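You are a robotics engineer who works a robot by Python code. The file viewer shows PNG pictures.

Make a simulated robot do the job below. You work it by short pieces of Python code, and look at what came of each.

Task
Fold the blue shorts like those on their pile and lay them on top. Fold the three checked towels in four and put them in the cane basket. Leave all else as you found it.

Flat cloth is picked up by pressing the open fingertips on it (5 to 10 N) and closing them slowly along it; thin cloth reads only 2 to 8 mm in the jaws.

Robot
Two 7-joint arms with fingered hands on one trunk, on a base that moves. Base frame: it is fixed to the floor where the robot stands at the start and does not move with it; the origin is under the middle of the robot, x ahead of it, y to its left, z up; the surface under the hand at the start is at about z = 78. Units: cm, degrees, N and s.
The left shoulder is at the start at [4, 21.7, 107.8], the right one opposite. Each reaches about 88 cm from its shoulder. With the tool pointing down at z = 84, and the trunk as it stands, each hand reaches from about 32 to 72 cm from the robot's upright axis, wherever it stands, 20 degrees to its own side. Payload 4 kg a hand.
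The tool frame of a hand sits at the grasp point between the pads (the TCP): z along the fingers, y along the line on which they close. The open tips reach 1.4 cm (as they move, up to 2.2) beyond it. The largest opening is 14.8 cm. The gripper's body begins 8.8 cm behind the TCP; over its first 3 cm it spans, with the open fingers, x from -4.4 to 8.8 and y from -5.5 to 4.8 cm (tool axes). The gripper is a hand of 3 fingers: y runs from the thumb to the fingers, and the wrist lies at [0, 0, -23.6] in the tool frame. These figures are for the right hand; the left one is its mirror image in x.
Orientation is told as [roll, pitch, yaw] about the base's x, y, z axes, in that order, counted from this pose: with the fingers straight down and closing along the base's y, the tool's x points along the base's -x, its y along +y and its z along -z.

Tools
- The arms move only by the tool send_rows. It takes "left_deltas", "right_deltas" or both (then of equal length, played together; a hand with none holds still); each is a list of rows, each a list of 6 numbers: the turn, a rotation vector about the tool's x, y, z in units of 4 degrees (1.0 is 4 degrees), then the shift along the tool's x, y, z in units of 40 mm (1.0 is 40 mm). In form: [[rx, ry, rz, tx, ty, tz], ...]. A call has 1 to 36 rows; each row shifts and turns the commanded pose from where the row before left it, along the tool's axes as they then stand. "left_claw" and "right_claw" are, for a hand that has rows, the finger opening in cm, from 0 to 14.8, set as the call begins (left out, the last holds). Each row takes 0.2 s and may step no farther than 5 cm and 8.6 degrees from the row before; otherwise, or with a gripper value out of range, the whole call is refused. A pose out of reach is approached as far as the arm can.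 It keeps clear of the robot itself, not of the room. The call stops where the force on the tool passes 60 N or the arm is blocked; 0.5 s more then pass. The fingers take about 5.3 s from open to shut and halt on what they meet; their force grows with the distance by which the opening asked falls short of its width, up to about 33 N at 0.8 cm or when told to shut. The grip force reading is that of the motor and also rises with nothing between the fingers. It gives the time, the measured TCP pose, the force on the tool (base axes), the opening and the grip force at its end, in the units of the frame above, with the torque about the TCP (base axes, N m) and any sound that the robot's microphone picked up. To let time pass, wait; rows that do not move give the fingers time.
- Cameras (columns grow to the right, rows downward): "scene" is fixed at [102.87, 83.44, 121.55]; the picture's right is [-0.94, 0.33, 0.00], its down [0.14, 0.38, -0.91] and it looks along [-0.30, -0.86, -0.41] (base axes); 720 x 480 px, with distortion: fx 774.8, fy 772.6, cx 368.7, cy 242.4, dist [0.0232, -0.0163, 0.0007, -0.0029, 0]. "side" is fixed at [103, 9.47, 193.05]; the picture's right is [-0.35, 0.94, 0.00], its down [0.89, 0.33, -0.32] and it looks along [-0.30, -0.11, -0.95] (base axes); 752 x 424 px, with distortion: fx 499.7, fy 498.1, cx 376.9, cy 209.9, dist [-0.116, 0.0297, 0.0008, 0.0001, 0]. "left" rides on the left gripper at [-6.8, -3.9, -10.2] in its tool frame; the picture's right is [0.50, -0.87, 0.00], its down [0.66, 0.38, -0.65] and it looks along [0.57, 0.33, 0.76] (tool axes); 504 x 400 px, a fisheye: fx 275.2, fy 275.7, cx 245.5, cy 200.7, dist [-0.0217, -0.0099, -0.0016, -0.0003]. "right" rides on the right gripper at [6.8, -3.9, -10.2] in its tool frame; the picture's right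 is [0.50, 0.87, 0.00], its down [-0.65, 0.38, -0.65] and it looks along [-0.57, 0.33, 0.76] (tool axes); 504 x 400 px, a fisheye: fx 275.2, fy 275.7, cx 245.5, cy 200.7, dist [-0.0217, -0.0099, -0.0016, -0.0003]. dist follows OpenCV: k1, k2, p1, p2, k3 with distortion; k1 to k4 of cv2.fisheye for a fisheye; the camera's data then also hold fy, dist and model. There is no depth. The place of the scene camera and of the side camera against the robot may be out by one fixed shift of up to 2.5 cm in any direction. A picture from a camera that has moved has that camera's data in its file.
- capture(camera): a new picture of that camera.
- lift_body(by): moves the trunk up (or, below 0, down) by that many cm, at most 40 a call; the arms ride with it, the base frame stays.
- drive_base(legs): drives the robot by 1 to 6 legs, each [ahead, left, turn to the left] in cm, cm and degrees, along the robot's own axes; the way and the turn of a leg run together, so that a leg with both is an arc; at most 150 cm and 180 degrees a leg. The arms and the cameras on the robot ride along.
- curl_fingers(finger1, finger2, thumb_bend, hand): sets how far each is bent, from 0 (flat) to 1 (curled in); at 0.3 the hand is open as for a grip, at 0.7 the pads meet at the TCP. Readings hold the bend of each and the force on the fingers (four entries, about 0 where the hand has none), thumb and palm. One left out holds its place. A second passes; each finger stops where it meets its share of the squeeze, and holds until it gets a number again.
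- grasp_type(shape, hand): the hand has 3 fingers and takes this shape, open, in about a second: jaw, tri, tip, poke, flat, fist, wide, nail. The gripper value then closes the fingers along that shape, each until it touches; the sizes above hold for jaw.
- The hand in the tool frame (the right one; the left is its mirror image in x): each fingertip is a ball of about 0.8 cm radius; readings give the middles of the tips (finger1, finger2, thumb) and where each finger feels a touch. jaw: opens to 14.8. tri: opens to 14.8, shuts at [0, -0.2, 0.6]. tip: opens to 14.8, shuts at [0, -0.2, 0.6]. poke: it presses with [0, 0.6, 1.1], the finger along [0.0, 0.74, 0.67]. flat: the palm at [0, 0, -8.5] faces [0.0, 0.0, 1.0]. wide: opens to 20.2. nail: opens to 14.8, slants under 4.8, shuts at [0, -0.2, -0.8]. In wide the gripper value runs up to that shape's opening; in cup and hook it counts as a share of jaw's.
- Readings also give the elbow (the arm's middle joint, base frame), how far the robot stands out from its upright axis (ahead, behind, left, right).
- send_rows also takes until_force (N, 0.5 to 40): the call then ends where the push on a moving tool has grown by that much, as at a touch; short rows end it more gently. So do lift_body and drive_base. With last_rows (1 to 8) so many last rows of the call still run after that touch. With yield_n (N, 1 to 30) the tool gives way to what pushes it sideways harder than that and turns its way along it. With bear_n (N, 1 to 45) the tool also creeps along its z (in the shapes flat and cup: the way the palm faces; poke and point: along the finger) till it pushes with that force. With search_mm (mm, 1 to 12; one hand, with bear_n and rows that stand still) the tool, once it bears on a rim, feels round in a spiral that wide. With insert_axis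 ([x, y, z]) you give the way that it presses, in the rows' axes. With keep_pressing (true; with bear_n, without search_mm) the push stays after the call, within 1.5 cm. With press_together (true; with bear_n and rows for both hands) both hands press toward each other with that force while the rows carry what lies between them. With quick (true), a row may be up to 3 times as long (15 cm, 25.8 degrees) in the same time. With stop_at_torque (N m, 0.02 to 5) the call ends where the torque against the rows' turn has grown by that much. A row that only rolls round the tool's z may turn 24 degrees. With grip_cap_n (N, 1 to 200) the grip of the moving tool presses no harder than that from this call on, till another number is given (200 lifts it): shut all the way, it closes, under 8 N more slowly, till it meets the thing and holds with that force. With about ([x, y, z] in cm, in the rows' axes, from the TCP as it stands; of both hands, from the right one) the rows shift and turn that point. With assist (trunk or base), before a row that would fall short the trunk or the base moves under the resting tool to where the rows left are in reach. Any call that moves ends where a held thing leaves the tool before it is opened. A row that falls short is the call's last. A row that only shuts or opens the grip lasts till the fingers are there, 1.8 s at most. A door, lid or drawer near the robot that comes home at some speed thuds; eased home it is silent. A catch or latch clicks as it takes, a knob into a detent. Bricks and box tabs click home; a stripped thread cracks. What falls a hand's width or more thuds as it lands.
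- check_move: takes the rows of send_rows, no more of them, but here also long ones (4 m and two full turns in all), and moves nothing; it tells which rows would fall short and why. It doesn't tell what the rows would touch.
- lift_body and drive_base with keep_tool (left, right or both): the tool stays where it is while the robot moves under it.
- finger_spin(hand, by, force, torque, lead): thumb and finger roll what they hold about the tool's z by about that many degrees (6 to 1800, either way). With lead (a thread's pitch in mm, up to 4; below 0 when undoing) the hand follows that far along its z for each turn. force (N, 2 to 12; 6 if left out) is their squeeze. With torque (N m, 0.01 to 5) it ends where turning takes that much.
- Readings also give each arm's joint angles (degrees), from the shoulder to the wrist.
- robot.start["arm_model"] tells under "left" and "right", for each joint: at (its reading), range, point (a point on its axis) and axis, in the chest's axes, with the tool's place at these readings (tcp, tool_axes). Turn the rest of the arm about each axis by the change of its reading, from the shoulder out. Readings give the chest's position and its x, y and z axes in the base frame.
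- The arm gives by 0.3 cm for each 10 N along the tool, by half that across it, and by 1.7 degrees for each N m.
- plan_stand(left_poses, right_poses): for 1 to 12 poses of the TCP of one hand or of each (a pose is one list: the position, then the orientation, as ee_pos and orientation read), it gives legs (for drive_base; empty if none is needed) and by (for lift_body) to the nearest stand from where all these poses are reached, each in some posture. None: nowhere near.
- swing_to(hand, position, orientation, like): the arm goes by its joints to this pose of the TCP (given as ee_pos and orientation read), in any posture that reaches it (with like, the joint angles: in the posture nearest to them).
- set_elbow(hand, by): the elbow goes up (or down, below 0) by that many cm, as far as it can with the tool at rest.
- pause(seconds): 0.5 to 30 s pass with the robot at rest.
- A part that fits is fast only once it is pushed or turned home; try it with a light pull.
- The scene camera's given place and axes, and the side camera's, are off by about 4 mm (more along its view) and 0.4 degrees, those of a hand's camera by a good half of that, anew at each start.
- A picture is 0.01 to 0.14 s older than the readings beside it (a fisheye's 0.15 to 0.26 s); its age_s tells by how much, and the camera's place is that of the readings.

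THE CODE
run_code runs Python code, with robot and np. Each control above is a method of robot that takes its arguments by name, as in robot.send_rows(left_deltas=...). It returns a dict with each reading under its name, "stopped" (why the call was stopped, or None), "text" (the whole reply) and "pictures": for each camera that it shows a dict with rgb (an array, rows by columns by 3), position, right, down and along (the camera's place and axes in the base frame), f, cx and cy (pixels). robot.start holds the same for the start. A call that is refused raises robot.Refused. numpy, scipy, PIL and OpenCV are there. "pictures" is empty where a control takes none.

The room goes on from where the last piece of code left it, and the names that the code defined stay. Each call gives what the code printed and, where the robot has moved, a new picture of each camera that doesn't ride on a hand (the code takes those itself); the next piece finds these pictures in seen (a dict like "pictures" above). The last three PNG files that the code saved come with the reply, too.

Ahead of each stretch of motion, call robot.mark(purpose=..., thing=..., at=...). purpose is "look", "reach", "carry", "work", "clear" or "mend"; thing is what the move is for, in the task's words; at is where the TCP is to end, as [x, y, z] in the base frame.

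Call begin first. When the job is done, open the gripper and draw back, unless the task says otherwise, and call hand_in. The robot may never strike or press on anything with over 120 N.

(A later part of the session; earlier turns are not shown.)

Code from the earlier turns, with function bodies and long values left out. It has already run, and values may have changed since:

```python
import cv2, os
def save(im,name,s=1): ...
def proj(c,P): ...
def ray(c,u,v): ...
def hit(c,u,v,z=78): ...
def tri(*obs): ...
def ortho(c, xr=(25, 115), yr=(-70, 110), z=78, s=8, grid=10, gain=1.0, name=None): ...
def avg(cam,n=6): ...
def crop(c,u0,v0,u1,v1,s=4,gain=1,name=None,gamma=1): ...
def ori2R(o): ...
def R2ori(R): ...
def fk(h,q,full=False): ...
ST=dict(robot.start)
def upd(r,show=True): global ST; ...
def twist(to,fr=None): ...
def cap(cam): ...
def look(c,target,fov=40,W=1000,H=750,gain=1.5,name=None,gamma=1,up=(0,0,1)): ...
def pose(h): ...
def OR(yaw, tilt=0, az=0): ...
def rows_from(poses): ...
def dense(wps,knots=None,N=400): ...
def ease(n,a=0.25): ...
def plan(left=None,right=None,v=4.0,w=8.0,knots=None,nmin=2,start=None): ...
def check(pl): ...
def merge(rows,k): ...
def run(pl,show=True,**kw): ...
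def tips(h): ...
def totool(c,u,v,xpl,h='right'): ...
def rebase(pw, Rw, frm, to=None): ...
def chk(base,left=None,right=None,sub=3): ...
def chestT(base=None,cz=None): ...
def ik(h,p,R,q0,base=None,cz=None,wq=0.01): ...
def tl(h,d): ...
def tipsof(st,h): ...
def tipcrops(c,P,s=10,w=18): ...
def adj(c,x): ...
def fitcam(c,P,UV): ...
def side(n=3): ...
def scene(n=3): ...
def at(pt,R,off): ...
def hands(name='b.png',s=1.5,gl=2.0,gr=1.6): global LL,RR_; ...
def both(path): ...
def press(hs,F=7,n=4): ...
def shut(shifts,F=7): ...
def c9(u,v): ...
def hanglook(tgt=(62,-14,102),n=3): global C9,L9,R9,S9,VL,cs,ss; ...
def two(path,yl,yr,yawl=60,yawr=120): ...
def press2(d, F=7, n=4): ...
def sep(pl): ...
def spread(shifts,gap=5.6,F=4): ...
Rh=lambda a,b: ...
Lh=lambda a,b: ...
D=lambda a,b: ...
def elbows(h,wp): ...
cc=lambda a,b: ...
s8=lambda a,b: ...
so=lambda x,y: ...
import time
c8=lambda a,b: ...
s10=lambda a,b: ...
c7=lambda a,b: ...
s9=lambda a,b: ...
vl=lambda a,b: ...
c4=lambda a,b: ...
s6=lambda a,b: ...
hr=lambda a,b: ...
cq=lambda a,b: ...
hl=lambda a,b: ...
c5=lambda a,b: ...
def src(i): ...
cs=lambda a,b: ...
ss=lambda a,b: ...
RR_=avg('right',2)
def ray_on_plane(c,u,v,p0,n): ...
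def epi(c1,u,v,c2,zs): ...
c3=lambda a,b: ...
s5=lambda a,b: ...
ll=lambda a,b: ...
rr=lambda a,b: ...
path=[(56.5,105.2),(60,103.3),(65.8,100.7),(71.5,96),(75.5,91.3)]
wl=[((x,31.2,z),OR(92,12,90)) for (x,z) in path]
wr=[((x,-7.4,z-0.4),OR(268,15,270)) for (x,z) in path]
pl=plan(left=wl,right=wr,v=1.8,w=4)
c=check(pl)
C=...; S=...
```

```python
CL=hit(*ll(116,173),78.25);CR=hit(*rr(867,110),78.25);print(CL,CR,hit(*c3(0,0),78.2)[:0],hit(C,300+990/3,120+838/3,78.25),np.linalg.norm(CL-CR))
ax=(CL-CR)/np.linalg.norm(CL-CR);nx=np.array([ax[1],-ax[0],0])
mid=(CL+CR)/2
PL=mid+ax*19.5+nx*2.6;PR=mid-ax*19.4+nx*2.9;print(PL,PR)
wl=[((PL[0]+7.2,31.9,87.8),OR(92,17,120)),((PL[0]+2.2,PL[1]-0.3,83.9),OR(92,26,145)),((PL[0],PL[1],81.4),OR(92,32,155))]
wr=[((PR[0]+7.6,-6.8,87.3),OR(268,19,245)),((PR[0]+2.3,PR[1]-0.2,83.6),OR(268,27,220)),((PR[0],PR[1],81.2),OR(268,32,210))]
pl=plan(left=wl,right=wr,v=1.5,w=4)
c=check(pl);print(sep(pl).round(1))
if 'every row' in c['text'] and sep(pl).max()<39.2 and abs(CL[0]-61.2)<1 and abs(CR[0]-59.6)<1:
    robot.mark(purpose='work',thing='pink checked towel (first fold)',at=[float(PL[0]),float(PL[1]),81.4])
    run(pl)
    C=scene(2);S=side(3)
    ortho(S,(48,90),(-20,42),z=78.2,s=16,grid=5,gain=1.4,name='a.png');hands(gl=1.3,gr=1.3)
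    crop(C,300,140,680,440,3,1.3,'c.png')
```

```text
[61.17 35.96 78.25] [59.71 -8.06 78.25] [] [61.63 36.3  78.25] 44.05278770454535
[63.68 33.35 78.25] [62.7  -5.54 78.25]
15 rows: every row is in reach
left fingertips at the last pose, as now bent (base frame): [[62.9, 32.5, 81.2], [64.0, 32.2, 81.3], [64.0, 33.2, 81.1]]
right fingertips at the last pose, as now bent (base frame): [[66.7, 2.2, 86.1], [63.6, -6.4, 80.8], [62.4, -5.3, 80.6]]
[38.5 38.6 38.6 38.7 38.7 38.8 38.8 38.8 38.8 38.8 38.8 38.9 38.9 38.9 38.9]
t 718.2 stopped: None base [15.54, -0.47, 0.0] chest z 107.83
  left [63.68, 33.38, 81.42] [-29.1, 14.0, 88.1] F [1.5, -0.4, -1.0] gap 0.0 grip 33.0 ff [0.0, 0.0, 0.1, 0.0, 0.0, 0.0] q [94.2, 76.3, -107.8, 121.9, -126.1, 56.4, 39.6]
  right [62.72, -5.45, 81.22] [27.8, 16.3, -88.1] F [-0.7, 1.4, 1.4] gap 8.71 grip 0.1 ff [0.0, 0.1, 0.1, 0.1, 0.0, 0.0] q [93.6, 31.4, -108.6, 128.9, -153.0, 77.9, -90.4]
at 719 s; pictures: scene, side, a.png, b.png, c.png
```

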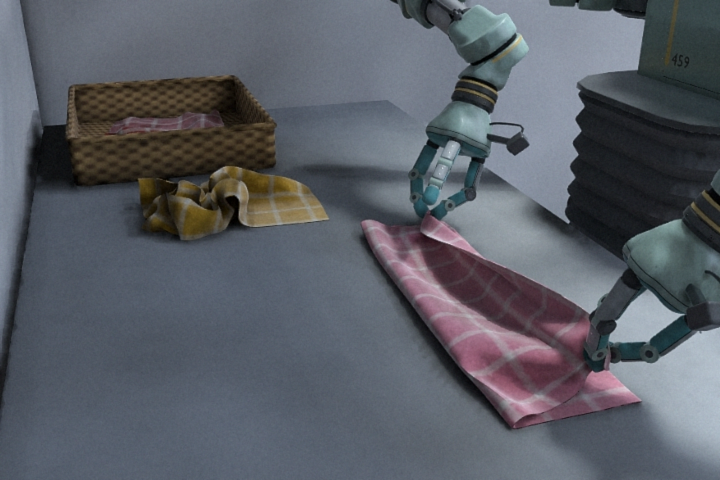

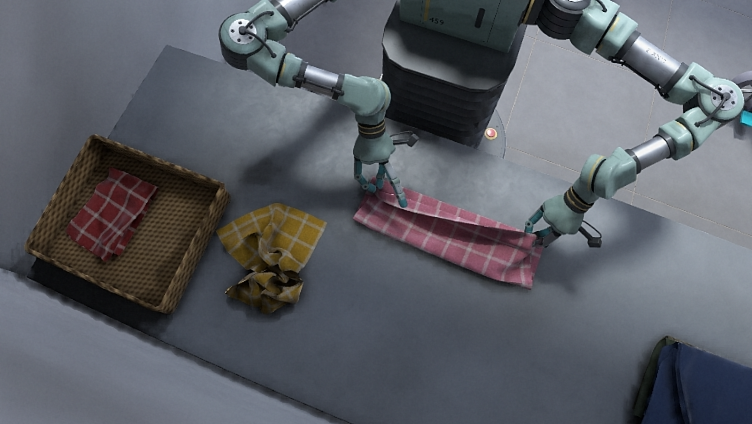

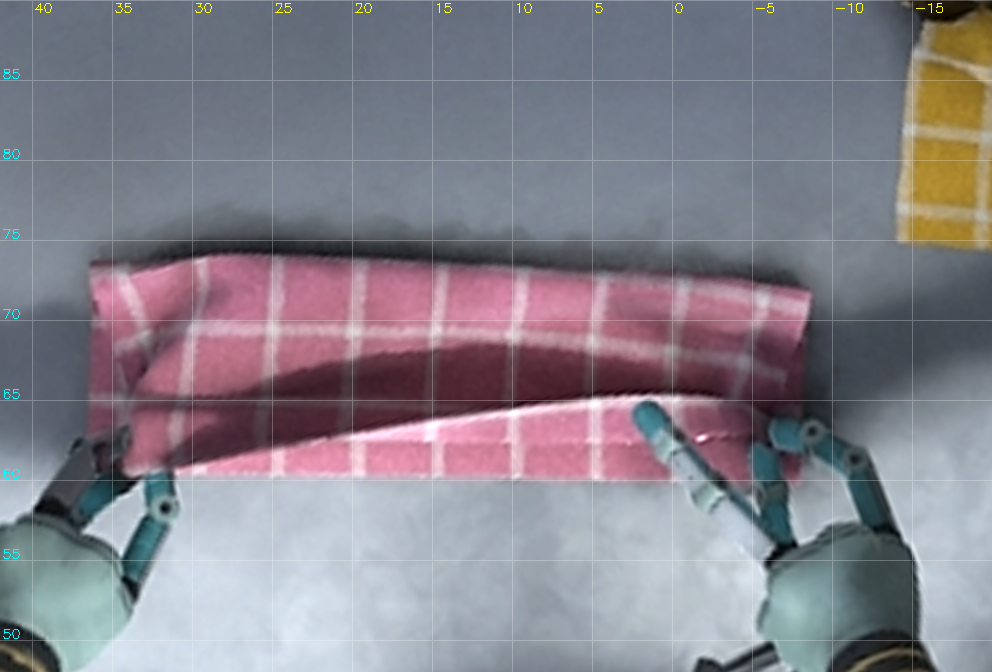

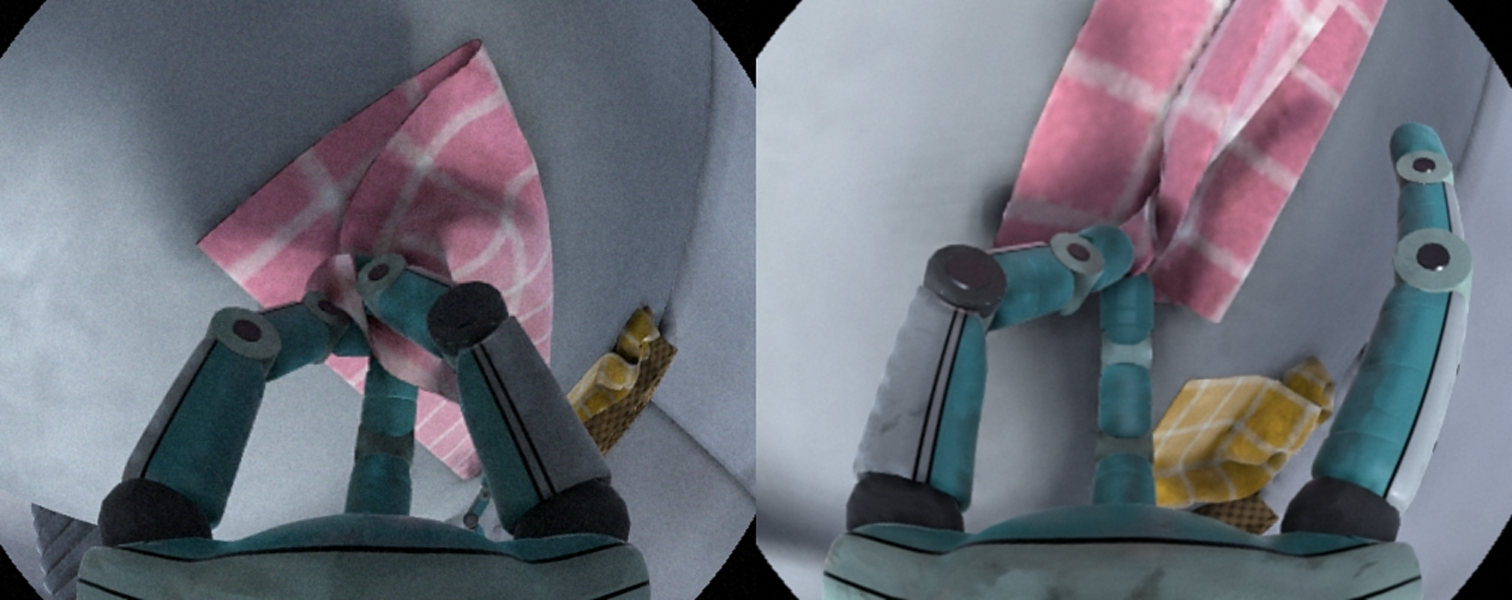

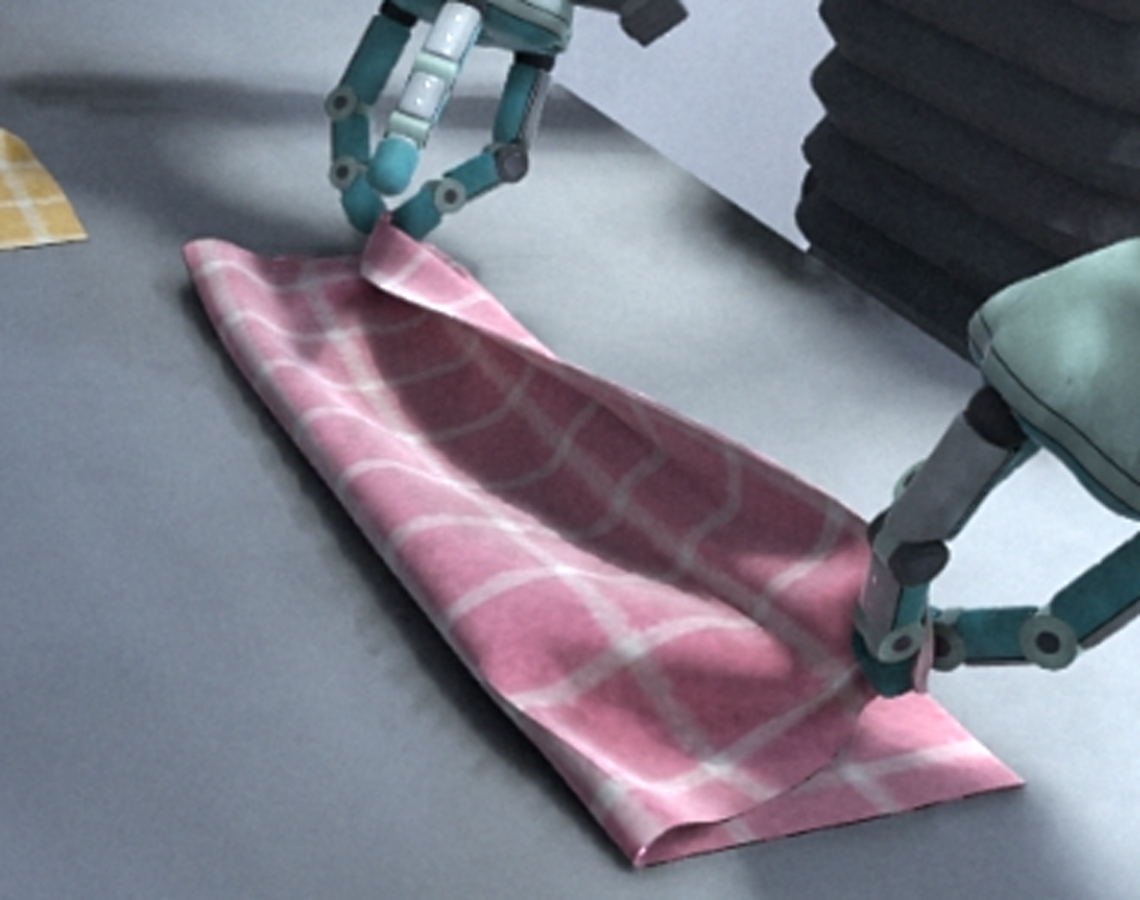

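```python
robot.mark(purpose='clear',thing='pink checked towel',at=[59,39.5,85.5])
r=upd(robot.send_rows(left_deltas=[tl('left',(0.1,0,0.08))]*4+[tl('left',(-0.35,0.45,0.2))]*4+[tl('left',(-0.8,1.05,0.75))]*4,left_claw=4.6))
C=scene(2);S=side(3)
ortho(S,(48,90),(-20,42),z=78.2,s=16,grid=5,gain=1.4,name='a.png');hands(gl=1.3,gr=1.3)
crop(C,300,140,680,440,3,1.3,'c.png')
```

```text
t 721.4 stopped: None base [15.54, -0.47, 0.0] chest z 107.83
  left [59.43, 39.3, 85.62] [-29.2, 14.1, 88.1] F [1.4, 0.7, -1.8] gap 4.54 grip 0.0 ff [0.0, 0.1, 0.0, 0.1, 0.0, 0.0] q [99.2, 89.0, -103.6, 123.3, -115.5, 63.8, 20.7]
  right [62.69, -5.46, 81.24] [27.8, 16.3, -88.1] F [-0.1, 0.4, 1.8] gap 8.69 grip 0.0 ff [0.0, 0.1, 0.0, 0.0, 0.0, 0.0] q [93.6, 31.5, -108.6, 128.9, -153.0, 77.8, -90.5]
at 721 s; pictures: scene, side, a.png, b.png, c.png
```

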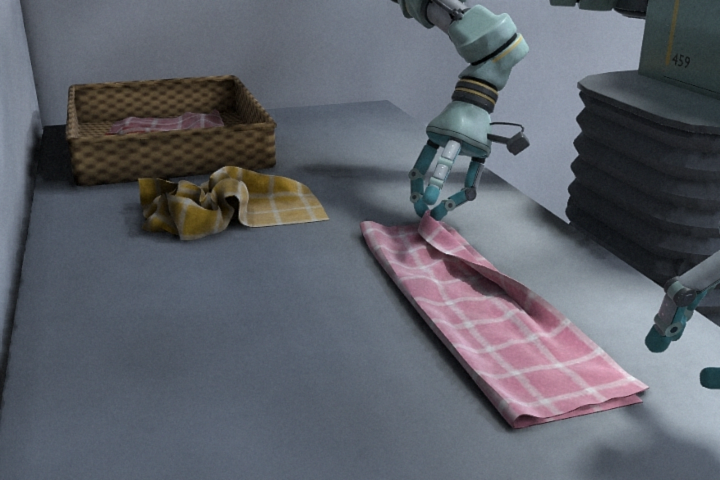

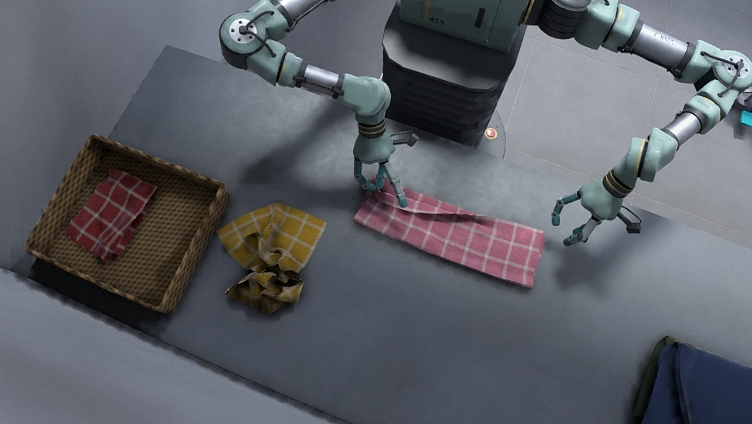

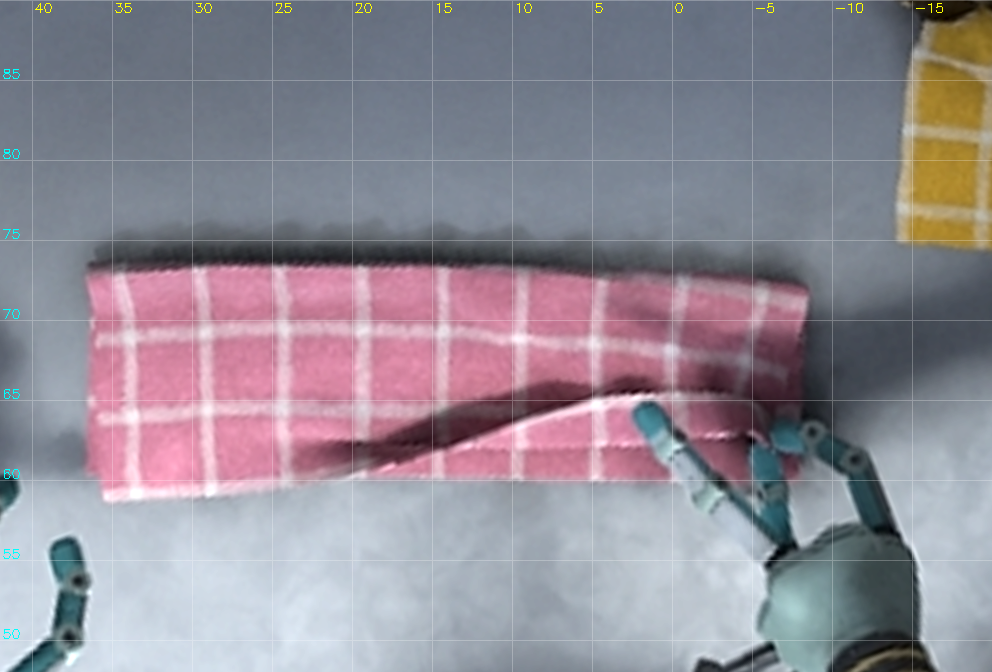

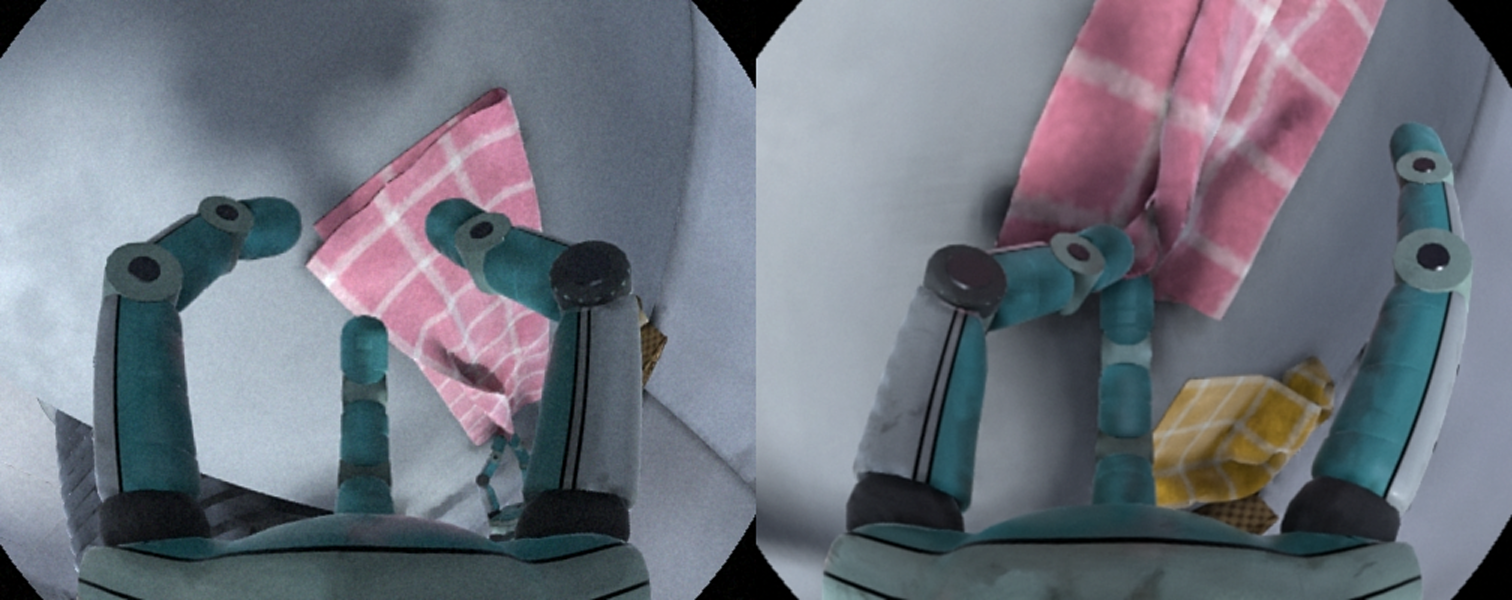

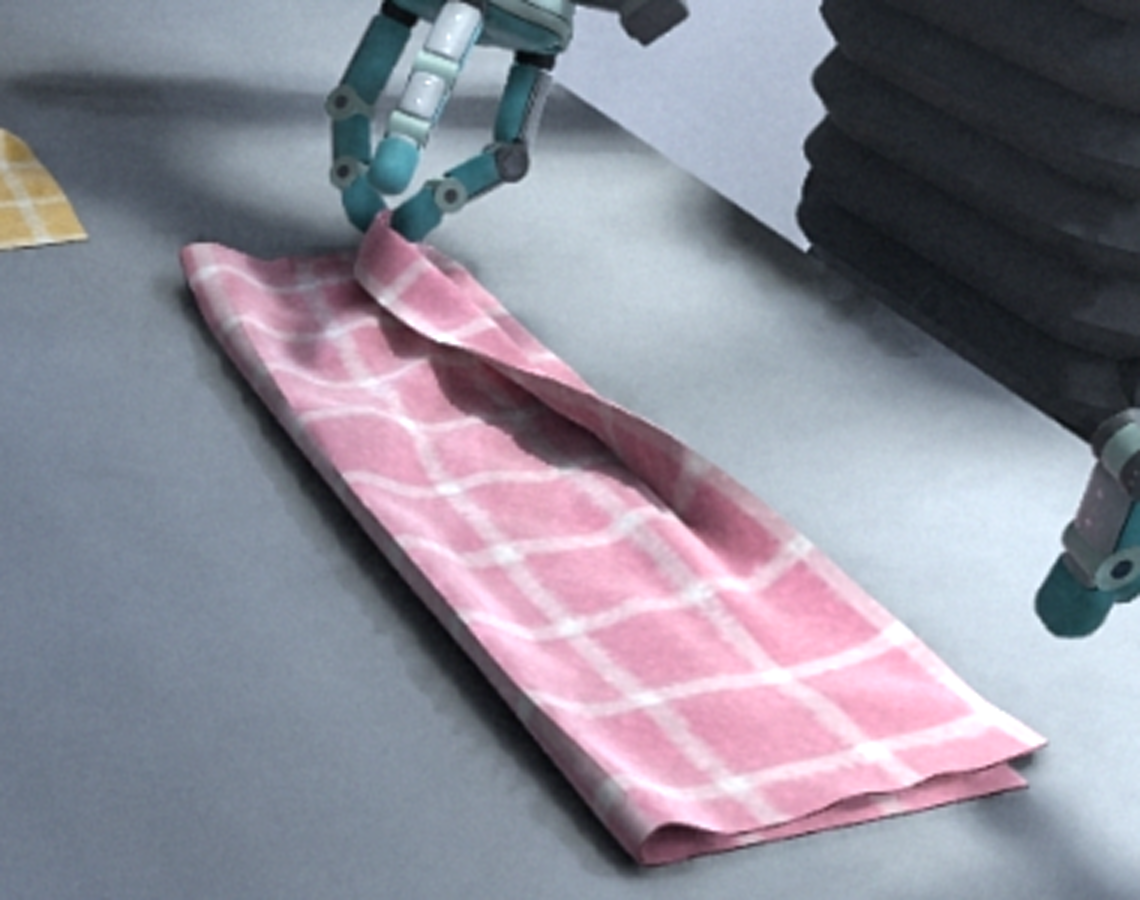

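```python
r=upd(robot.curl_fingers(finger1=0.4,finger2=0.55,thumb_bend=0.62,hand='right'))
time.sleep(1.5)
C=scene(2);S=side(3)
ortho(S,(48,90),(-20,42),z=78.2,s=16,grid=5,gain=1.4,name='a.png');hands(gl=1.3,gr=1.3)
crop(C,340,150,560,320,5,1.3,'c.png');print(tips('right'))
```

```text
t 722.7 stopped: None base [15.54, -0.47, 0.0] chest z 107.83
  left [59.46, 39.32, 85.6] [-29.1, 14.1, 88.1] F [1.5, 1.2, -1.4] gap 4.54 grip 0.1 ff [0.0, 0.0, 0.1, 0.1, 0.1, 0.0] q [99.2, 89.0, -103.6, 123.3, -115.5, 63.8, 20.7]
  right [62.72, -5.47, 81.22] [27.8, 16.3, -88.1] F [-0.4, 0.5, 1.4] gap 6.26 grip 0.0 ff [0.0, 0.0, 0.1, 0.1, 0.0, 0.0] q [93.6, 31.5, -108.6, 128.9, -153.0, 77.8, -90.5]
[[65.72 -0.31 83.66]
 [64.72 -8.4  80.75]
 [61.02 -5.08 79.7 ]]
at 723 s; pictures: scene, side, a.png, b.png, c.png
```

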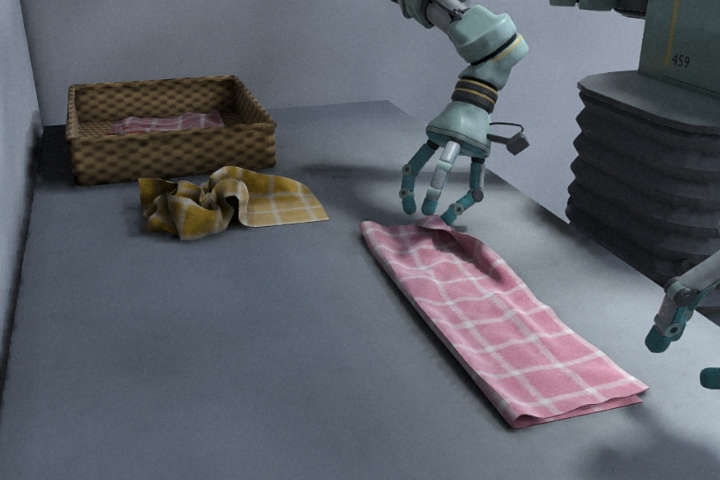

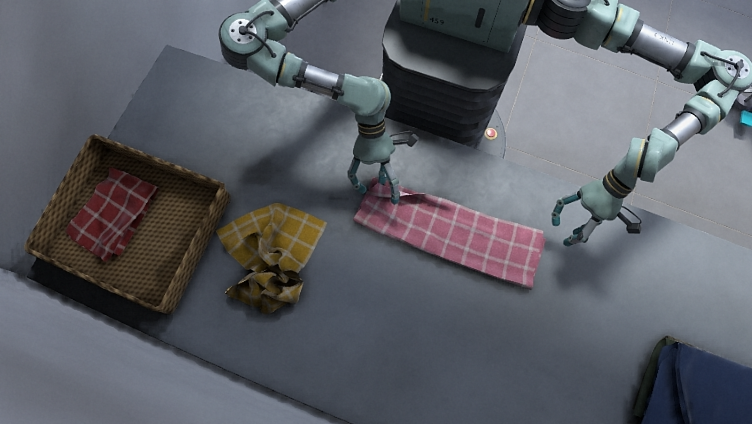

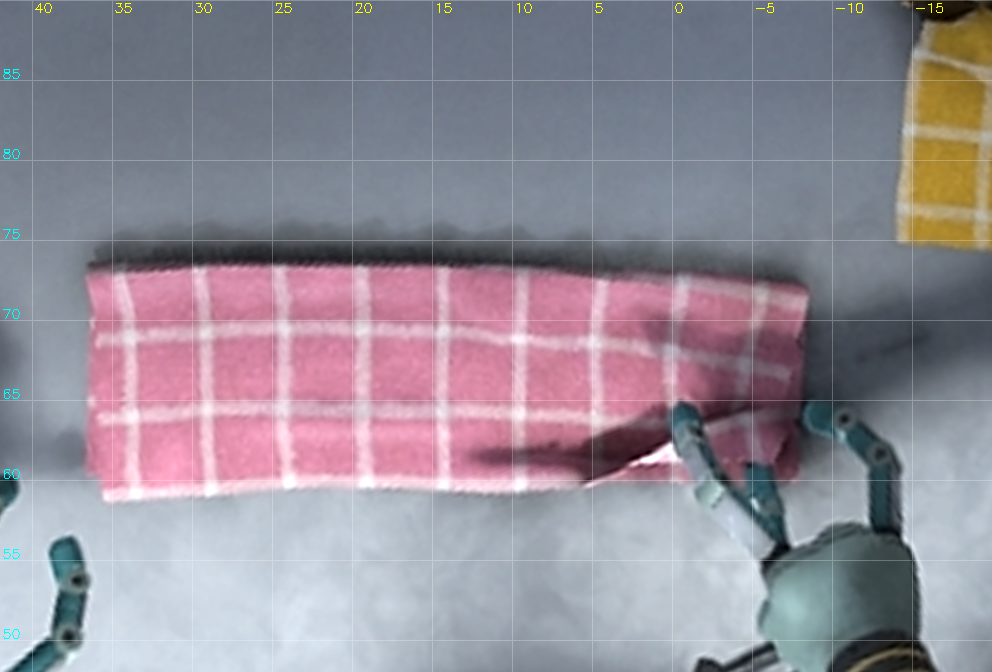

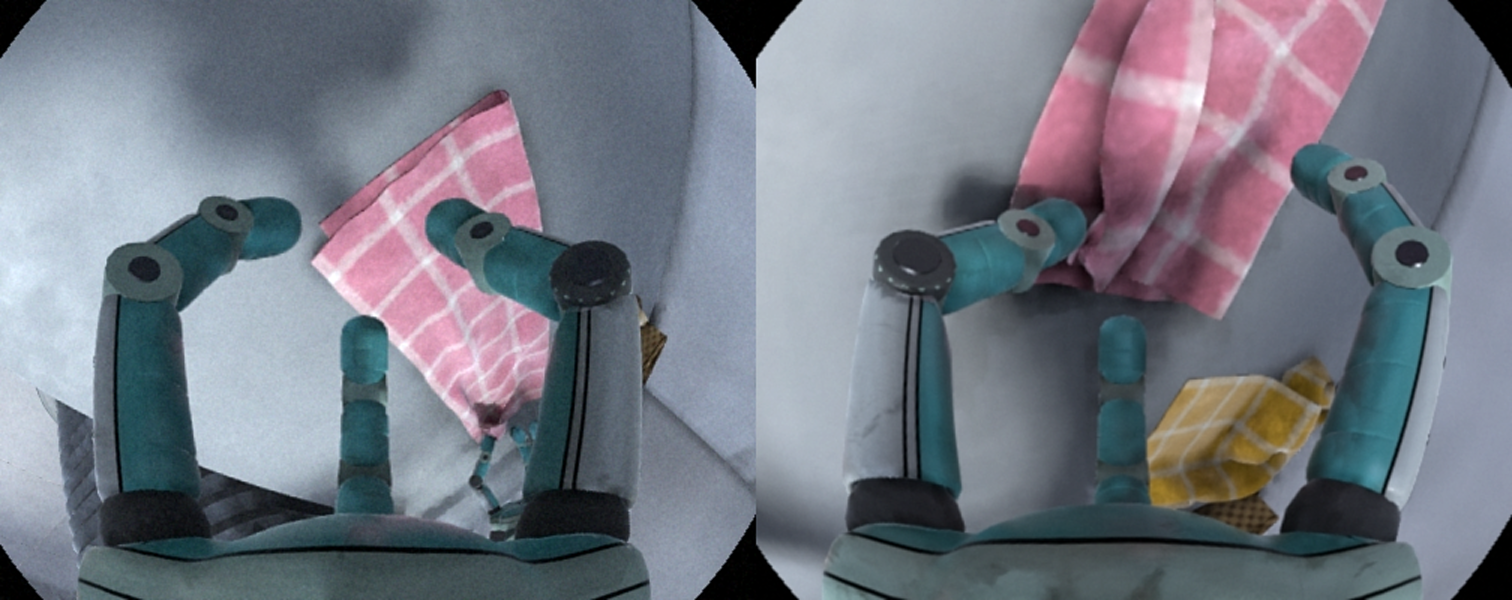

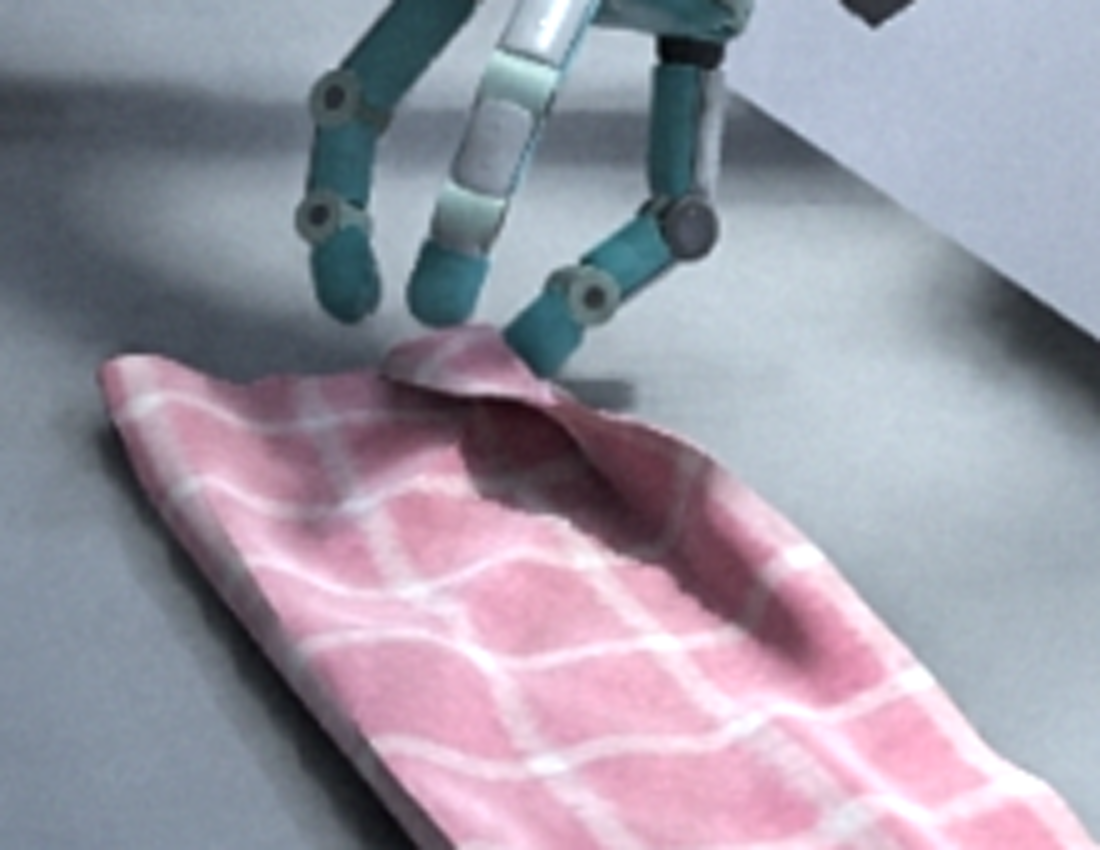

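```python
C=scene(2);S=side(3)
crop(C,340,150,560,320,5,1.3,'c.png');hands(gl=1.3,gr=1.3)
```

```text
at 723 s; pictures: c.png, b.png
```

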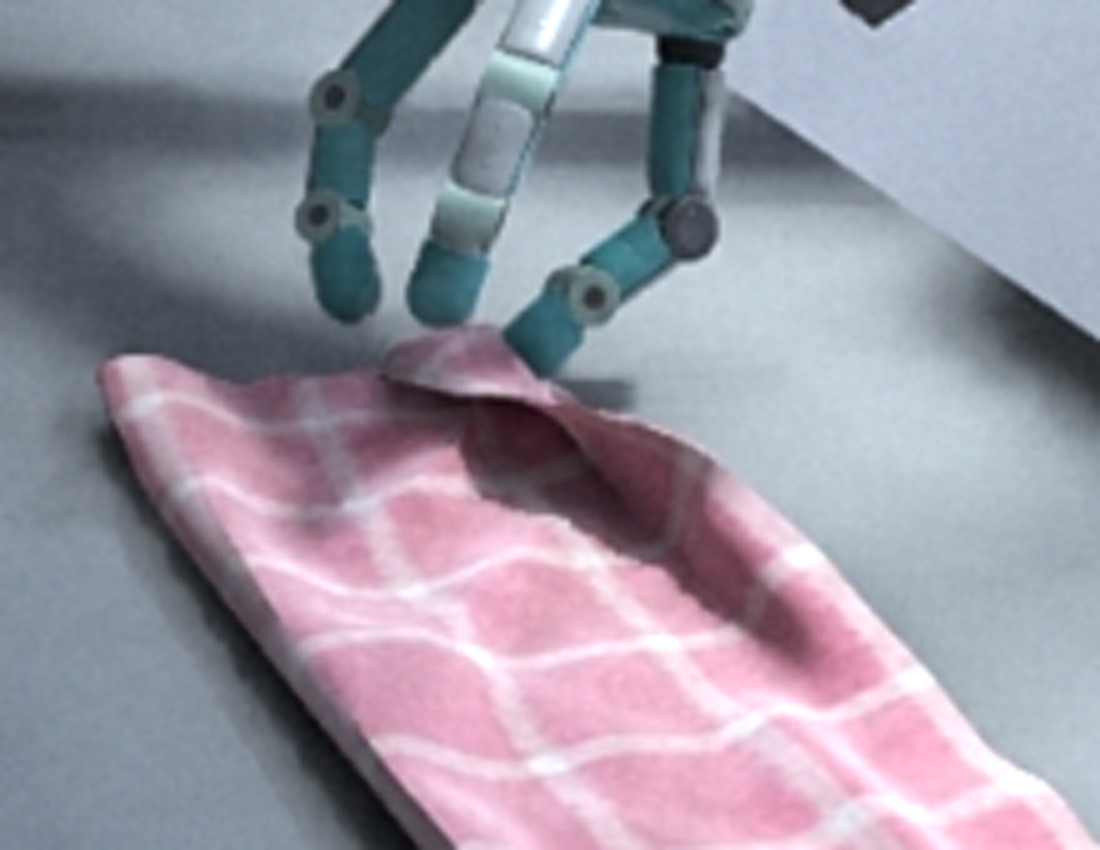

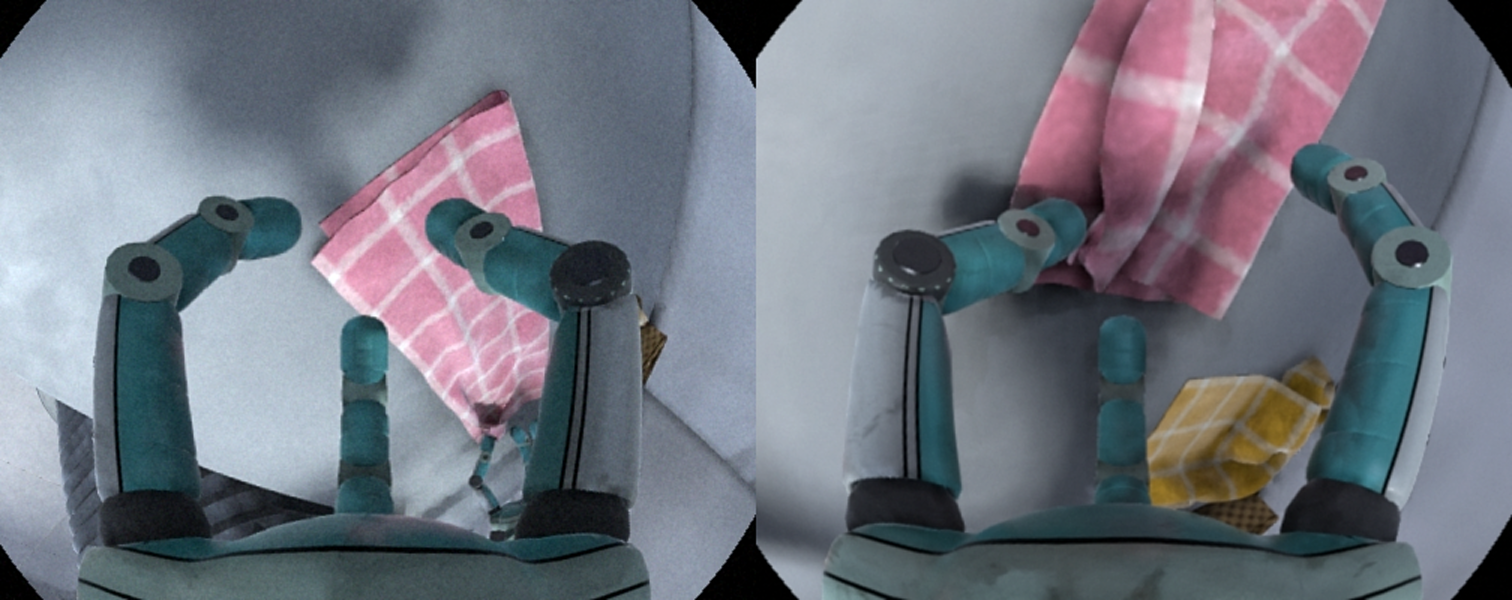

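```python
robot.mark(purpose='work',thing='hem of the pink checked towel',at=[56,-8.6,81.5])
wr=[((63.0,-7.6,82.0),OR(268,18,210)),((64.2,-8.6,81.6),OR(268,1,150)),((63.3,-8.6,81.2),OR(268,5,60)),((59.5,-8.6,81.2),OR(268,5,60)),((55.3,-8.6,81.4),OR(268,5,60))]
pl=plan(right=wr,v=1.2,w=6,knots=[0,1,2.2,2.9,3.9,5])
c=check(pl)
if 'every row' in c['text']:
    run(pl)
    time.sleep(1.5)
    C=scene(2);S=side(3)
    ortho(S,(48,90),(-20,42),z=78.2,s=16,grid=5,gain=1.4,name='a.png');hands(gl=1.3,gr=1.3)
    crop(C,340,150,560,320,5,1.3,'c.png');print(tips('right'))
```

```text
23 rows: every row is in reach
right fingertips at the last pose, as now bent (base frame): [[58.7, -3.3, 80.2], [57.0, -11.8, 81.0], [53.1, -8.6, 80.9]]
t 727.6 stopped: None base [15.54, -0.47, 0.0] chest z 107.93
  left [59.47, 39.32, 85.61] [-29.1, 14.1, 88.1] F [0.9, 1.0, -1.7] gap 4.54 grip 0.0 ff [0.1, 0.0, 0.0, 0.0, 0.0, 0.0] q [99.1, 89.0, -103.7, 123.3, -115.6, 63.7, 20.8]
  right [55.28, -8.64, 81.34] [-2.2, -4.5, -91.7] F [0.6, 1.3, -0.3] gap 6.23 grip 0.0 ff [0.1, 0.0, 0.0, 0.0, 0.0, 0.1] q [102.4, 22.1, -111.6, 117.3, -110.6, 88.2, -112.2]
[[ 58.65  -3.28  80.12]
 [ 57.04 -11.74  80.97]
 [ 53.03  -8.61  80.82]]
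at 728 s; pictures: scene, side, a.png, b.png, c.png
```

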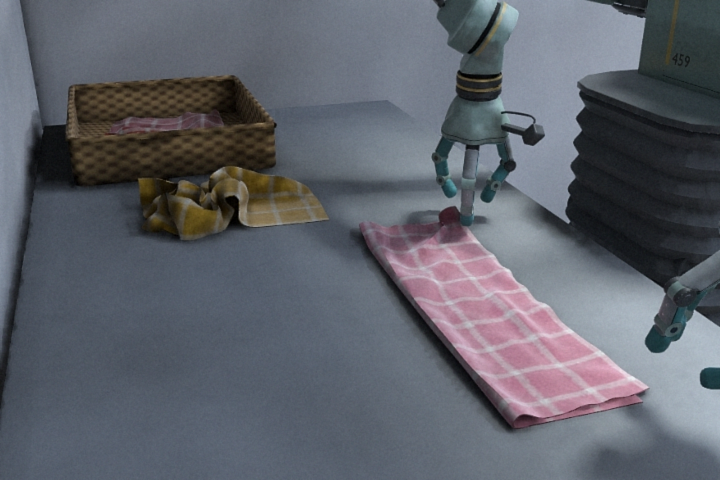

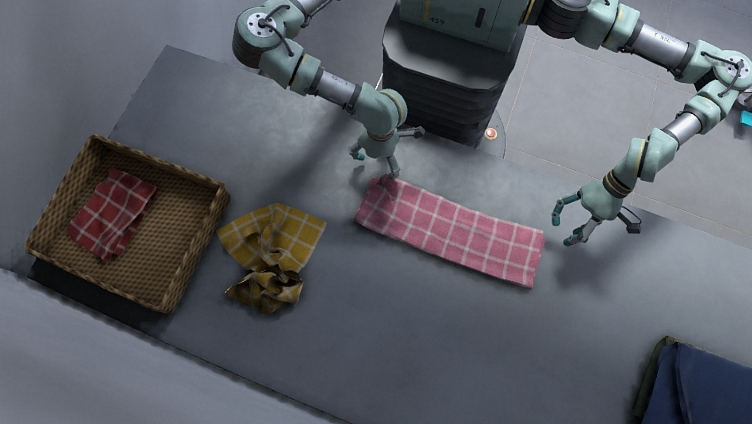

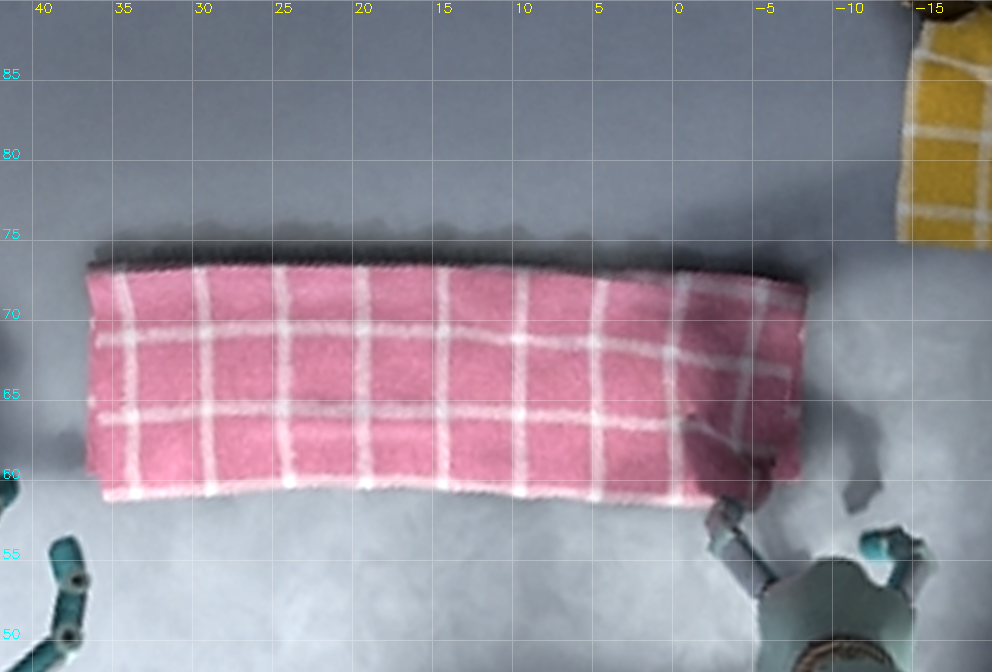

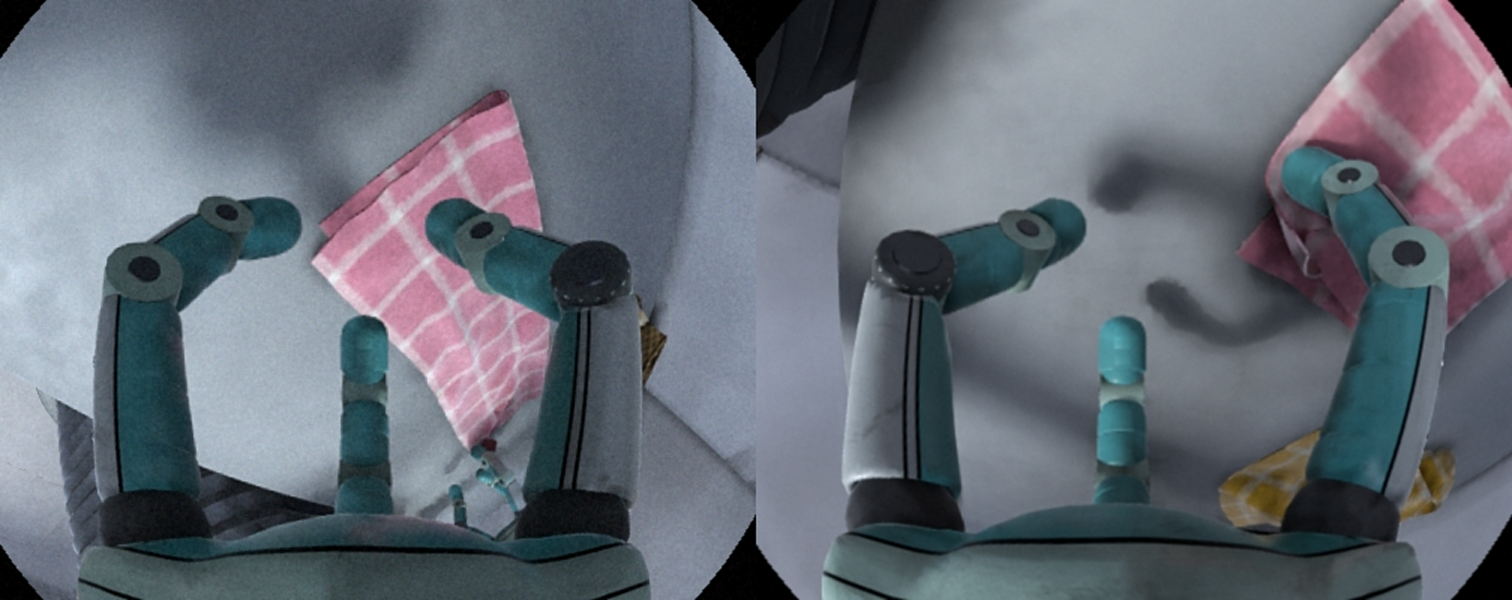

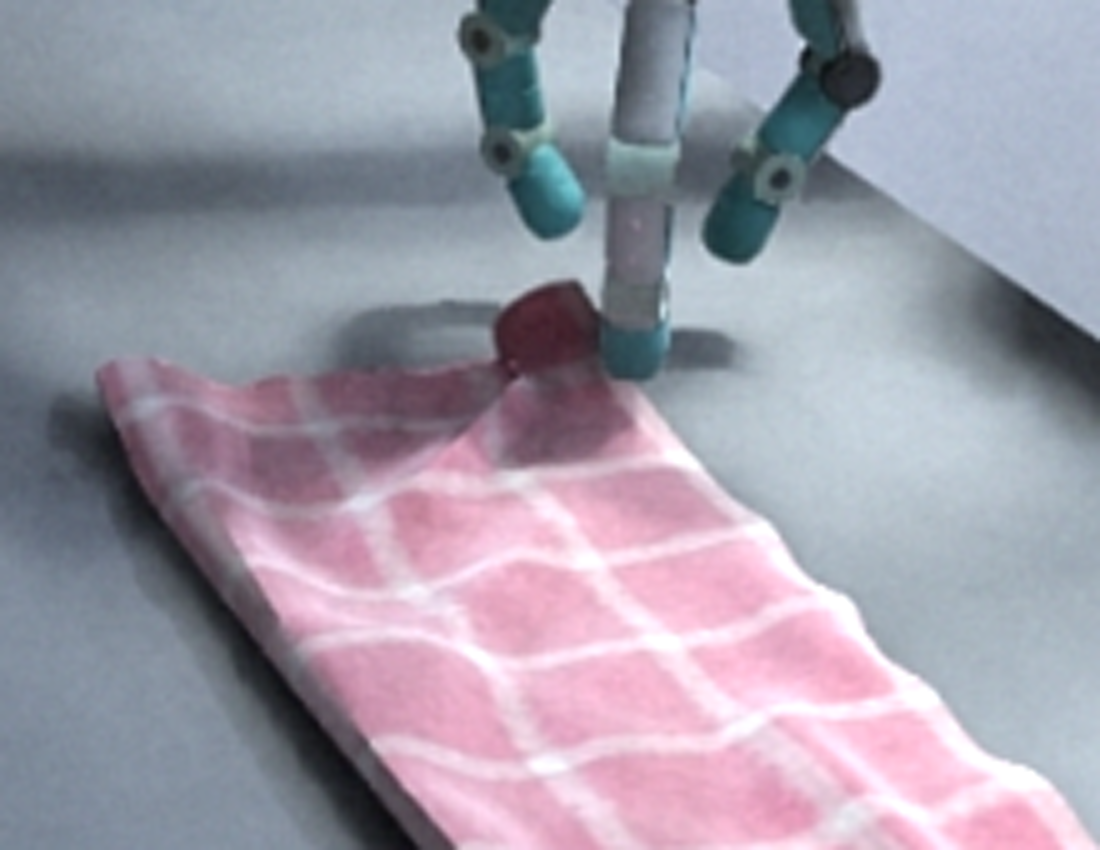

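```python
robot.mark(purpose='reach',thing='end of the doubled pink towel',at=[65.8,-1.1,79.9])
wr=[((55.6,-8.4,84),OR(256,4,60)),((60.5,-5,87),OR(190,5,30)),((65.8,-1.2,83.2),OR(119,9,15))]
wl=[((59,40.5,88),OR(92,26,150)),((58.5,42,93),OR(96,12,130)),((58,42,95),OR(98,5,120))]
pl=plan(right=wr,left=wl,v=1.8,w=8.2,knots=[0,0.12,0.55,1])
c=check(pl)
if 'every row' in c['text']:
    run(pl)
    upd(robot.curl_fingers(finger1=0.44,finger2=0.43,thumb_bend=0.73,hand='right'));print(ST['right_bend'],tips('right'))
    R1=avg('right',2)
    save(np.clip(R1['rgb']*1.2,0,255).astype(np.uint8),'b.png',2)
    im=ortho(R1,(55,79),(-14,10),z=78.8,s=36,grid=2,gain=1.2)
    for t in tips('right'): cv2.circle(im,(int((10-t[1])*36),int((79-t[0])*36)),10,(255,255,0),2)
    save(im,'a.png')
    C=scene(2);crop(C,340,150,560,320,5,1.3,'c.png')
```

```text
24 rows: every row is in reach
left fingertips at the last pose, as now bent (base frame): [[56.0, 44.4, 94.1], [56.8, 39.0, 94.6], [61.0, 42.4, 94.5]]
right fingertips at the last pose, as now bent (base frame): [[65.6, -7.6, 83.0], [62.7, 0.6, 83.1], [67.7, -0.2, 82.3]]
t 733.0 stopped: None base [15.54, -0.47, 0.0] chest z 107.6
  left [58.01, 42.02, 95.07] [-1.9, 4.6, 98.0] F [0.4, 0.7, -0.3] gap 4.54 grip 0.1 ff [0.0, 0.1, 0.1, 0.0, 0.0, 0.1] q [120.8, 72.9, -107.6, 104.8, -115.1, 116.4, 0.8]
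  right [65.83, -1.2, 83.23] [8.9, -2.2, 118.7] F [-1.1, 0.7, -0.2] gap 6.23 grip 0.1 ff [0.1, 0.0, 0.0, 0.1, 0.1, 0.0] q [95.3, 9.2, -100.5, 78.7, -109.0, 105.2, 5.9]
t 733.8 stopped: None base [15.54, -0.47, 0.0] chest z 107.6
  left [58.01, 42.03, 95.06] [-1.8, 4.6, 98.0] F [0.4, 0.2, -0.6] gap 4.54 grip 0.0 ff [0.1, 0.1, 0.1, 0.0, 0.1, 0.0] q [120.8, 72.9, -107.6, 104.8, -115.1, 116.4, 0.8]
  right [65.83, -1.18, 83.23] [8.9, -2.1, 118.7] F [-1.7, 0.5, -0.1] gap 4.28 grip 0.1 ff [0.0, 0.0, 0.0, 0.0, 0.1, 0.0] q [95.3, 9.1, -100.5, 78.6, -109.0, 105.2, 5.8]
[0.44, 0.43, 0.73] [[65.61 -6.88 82.88]
 [60.84  1.81 83.27]
 [65.97 -1.02 82.92]]
at 734 s; pictures: scene, side, b.png, a.png, c.png
```

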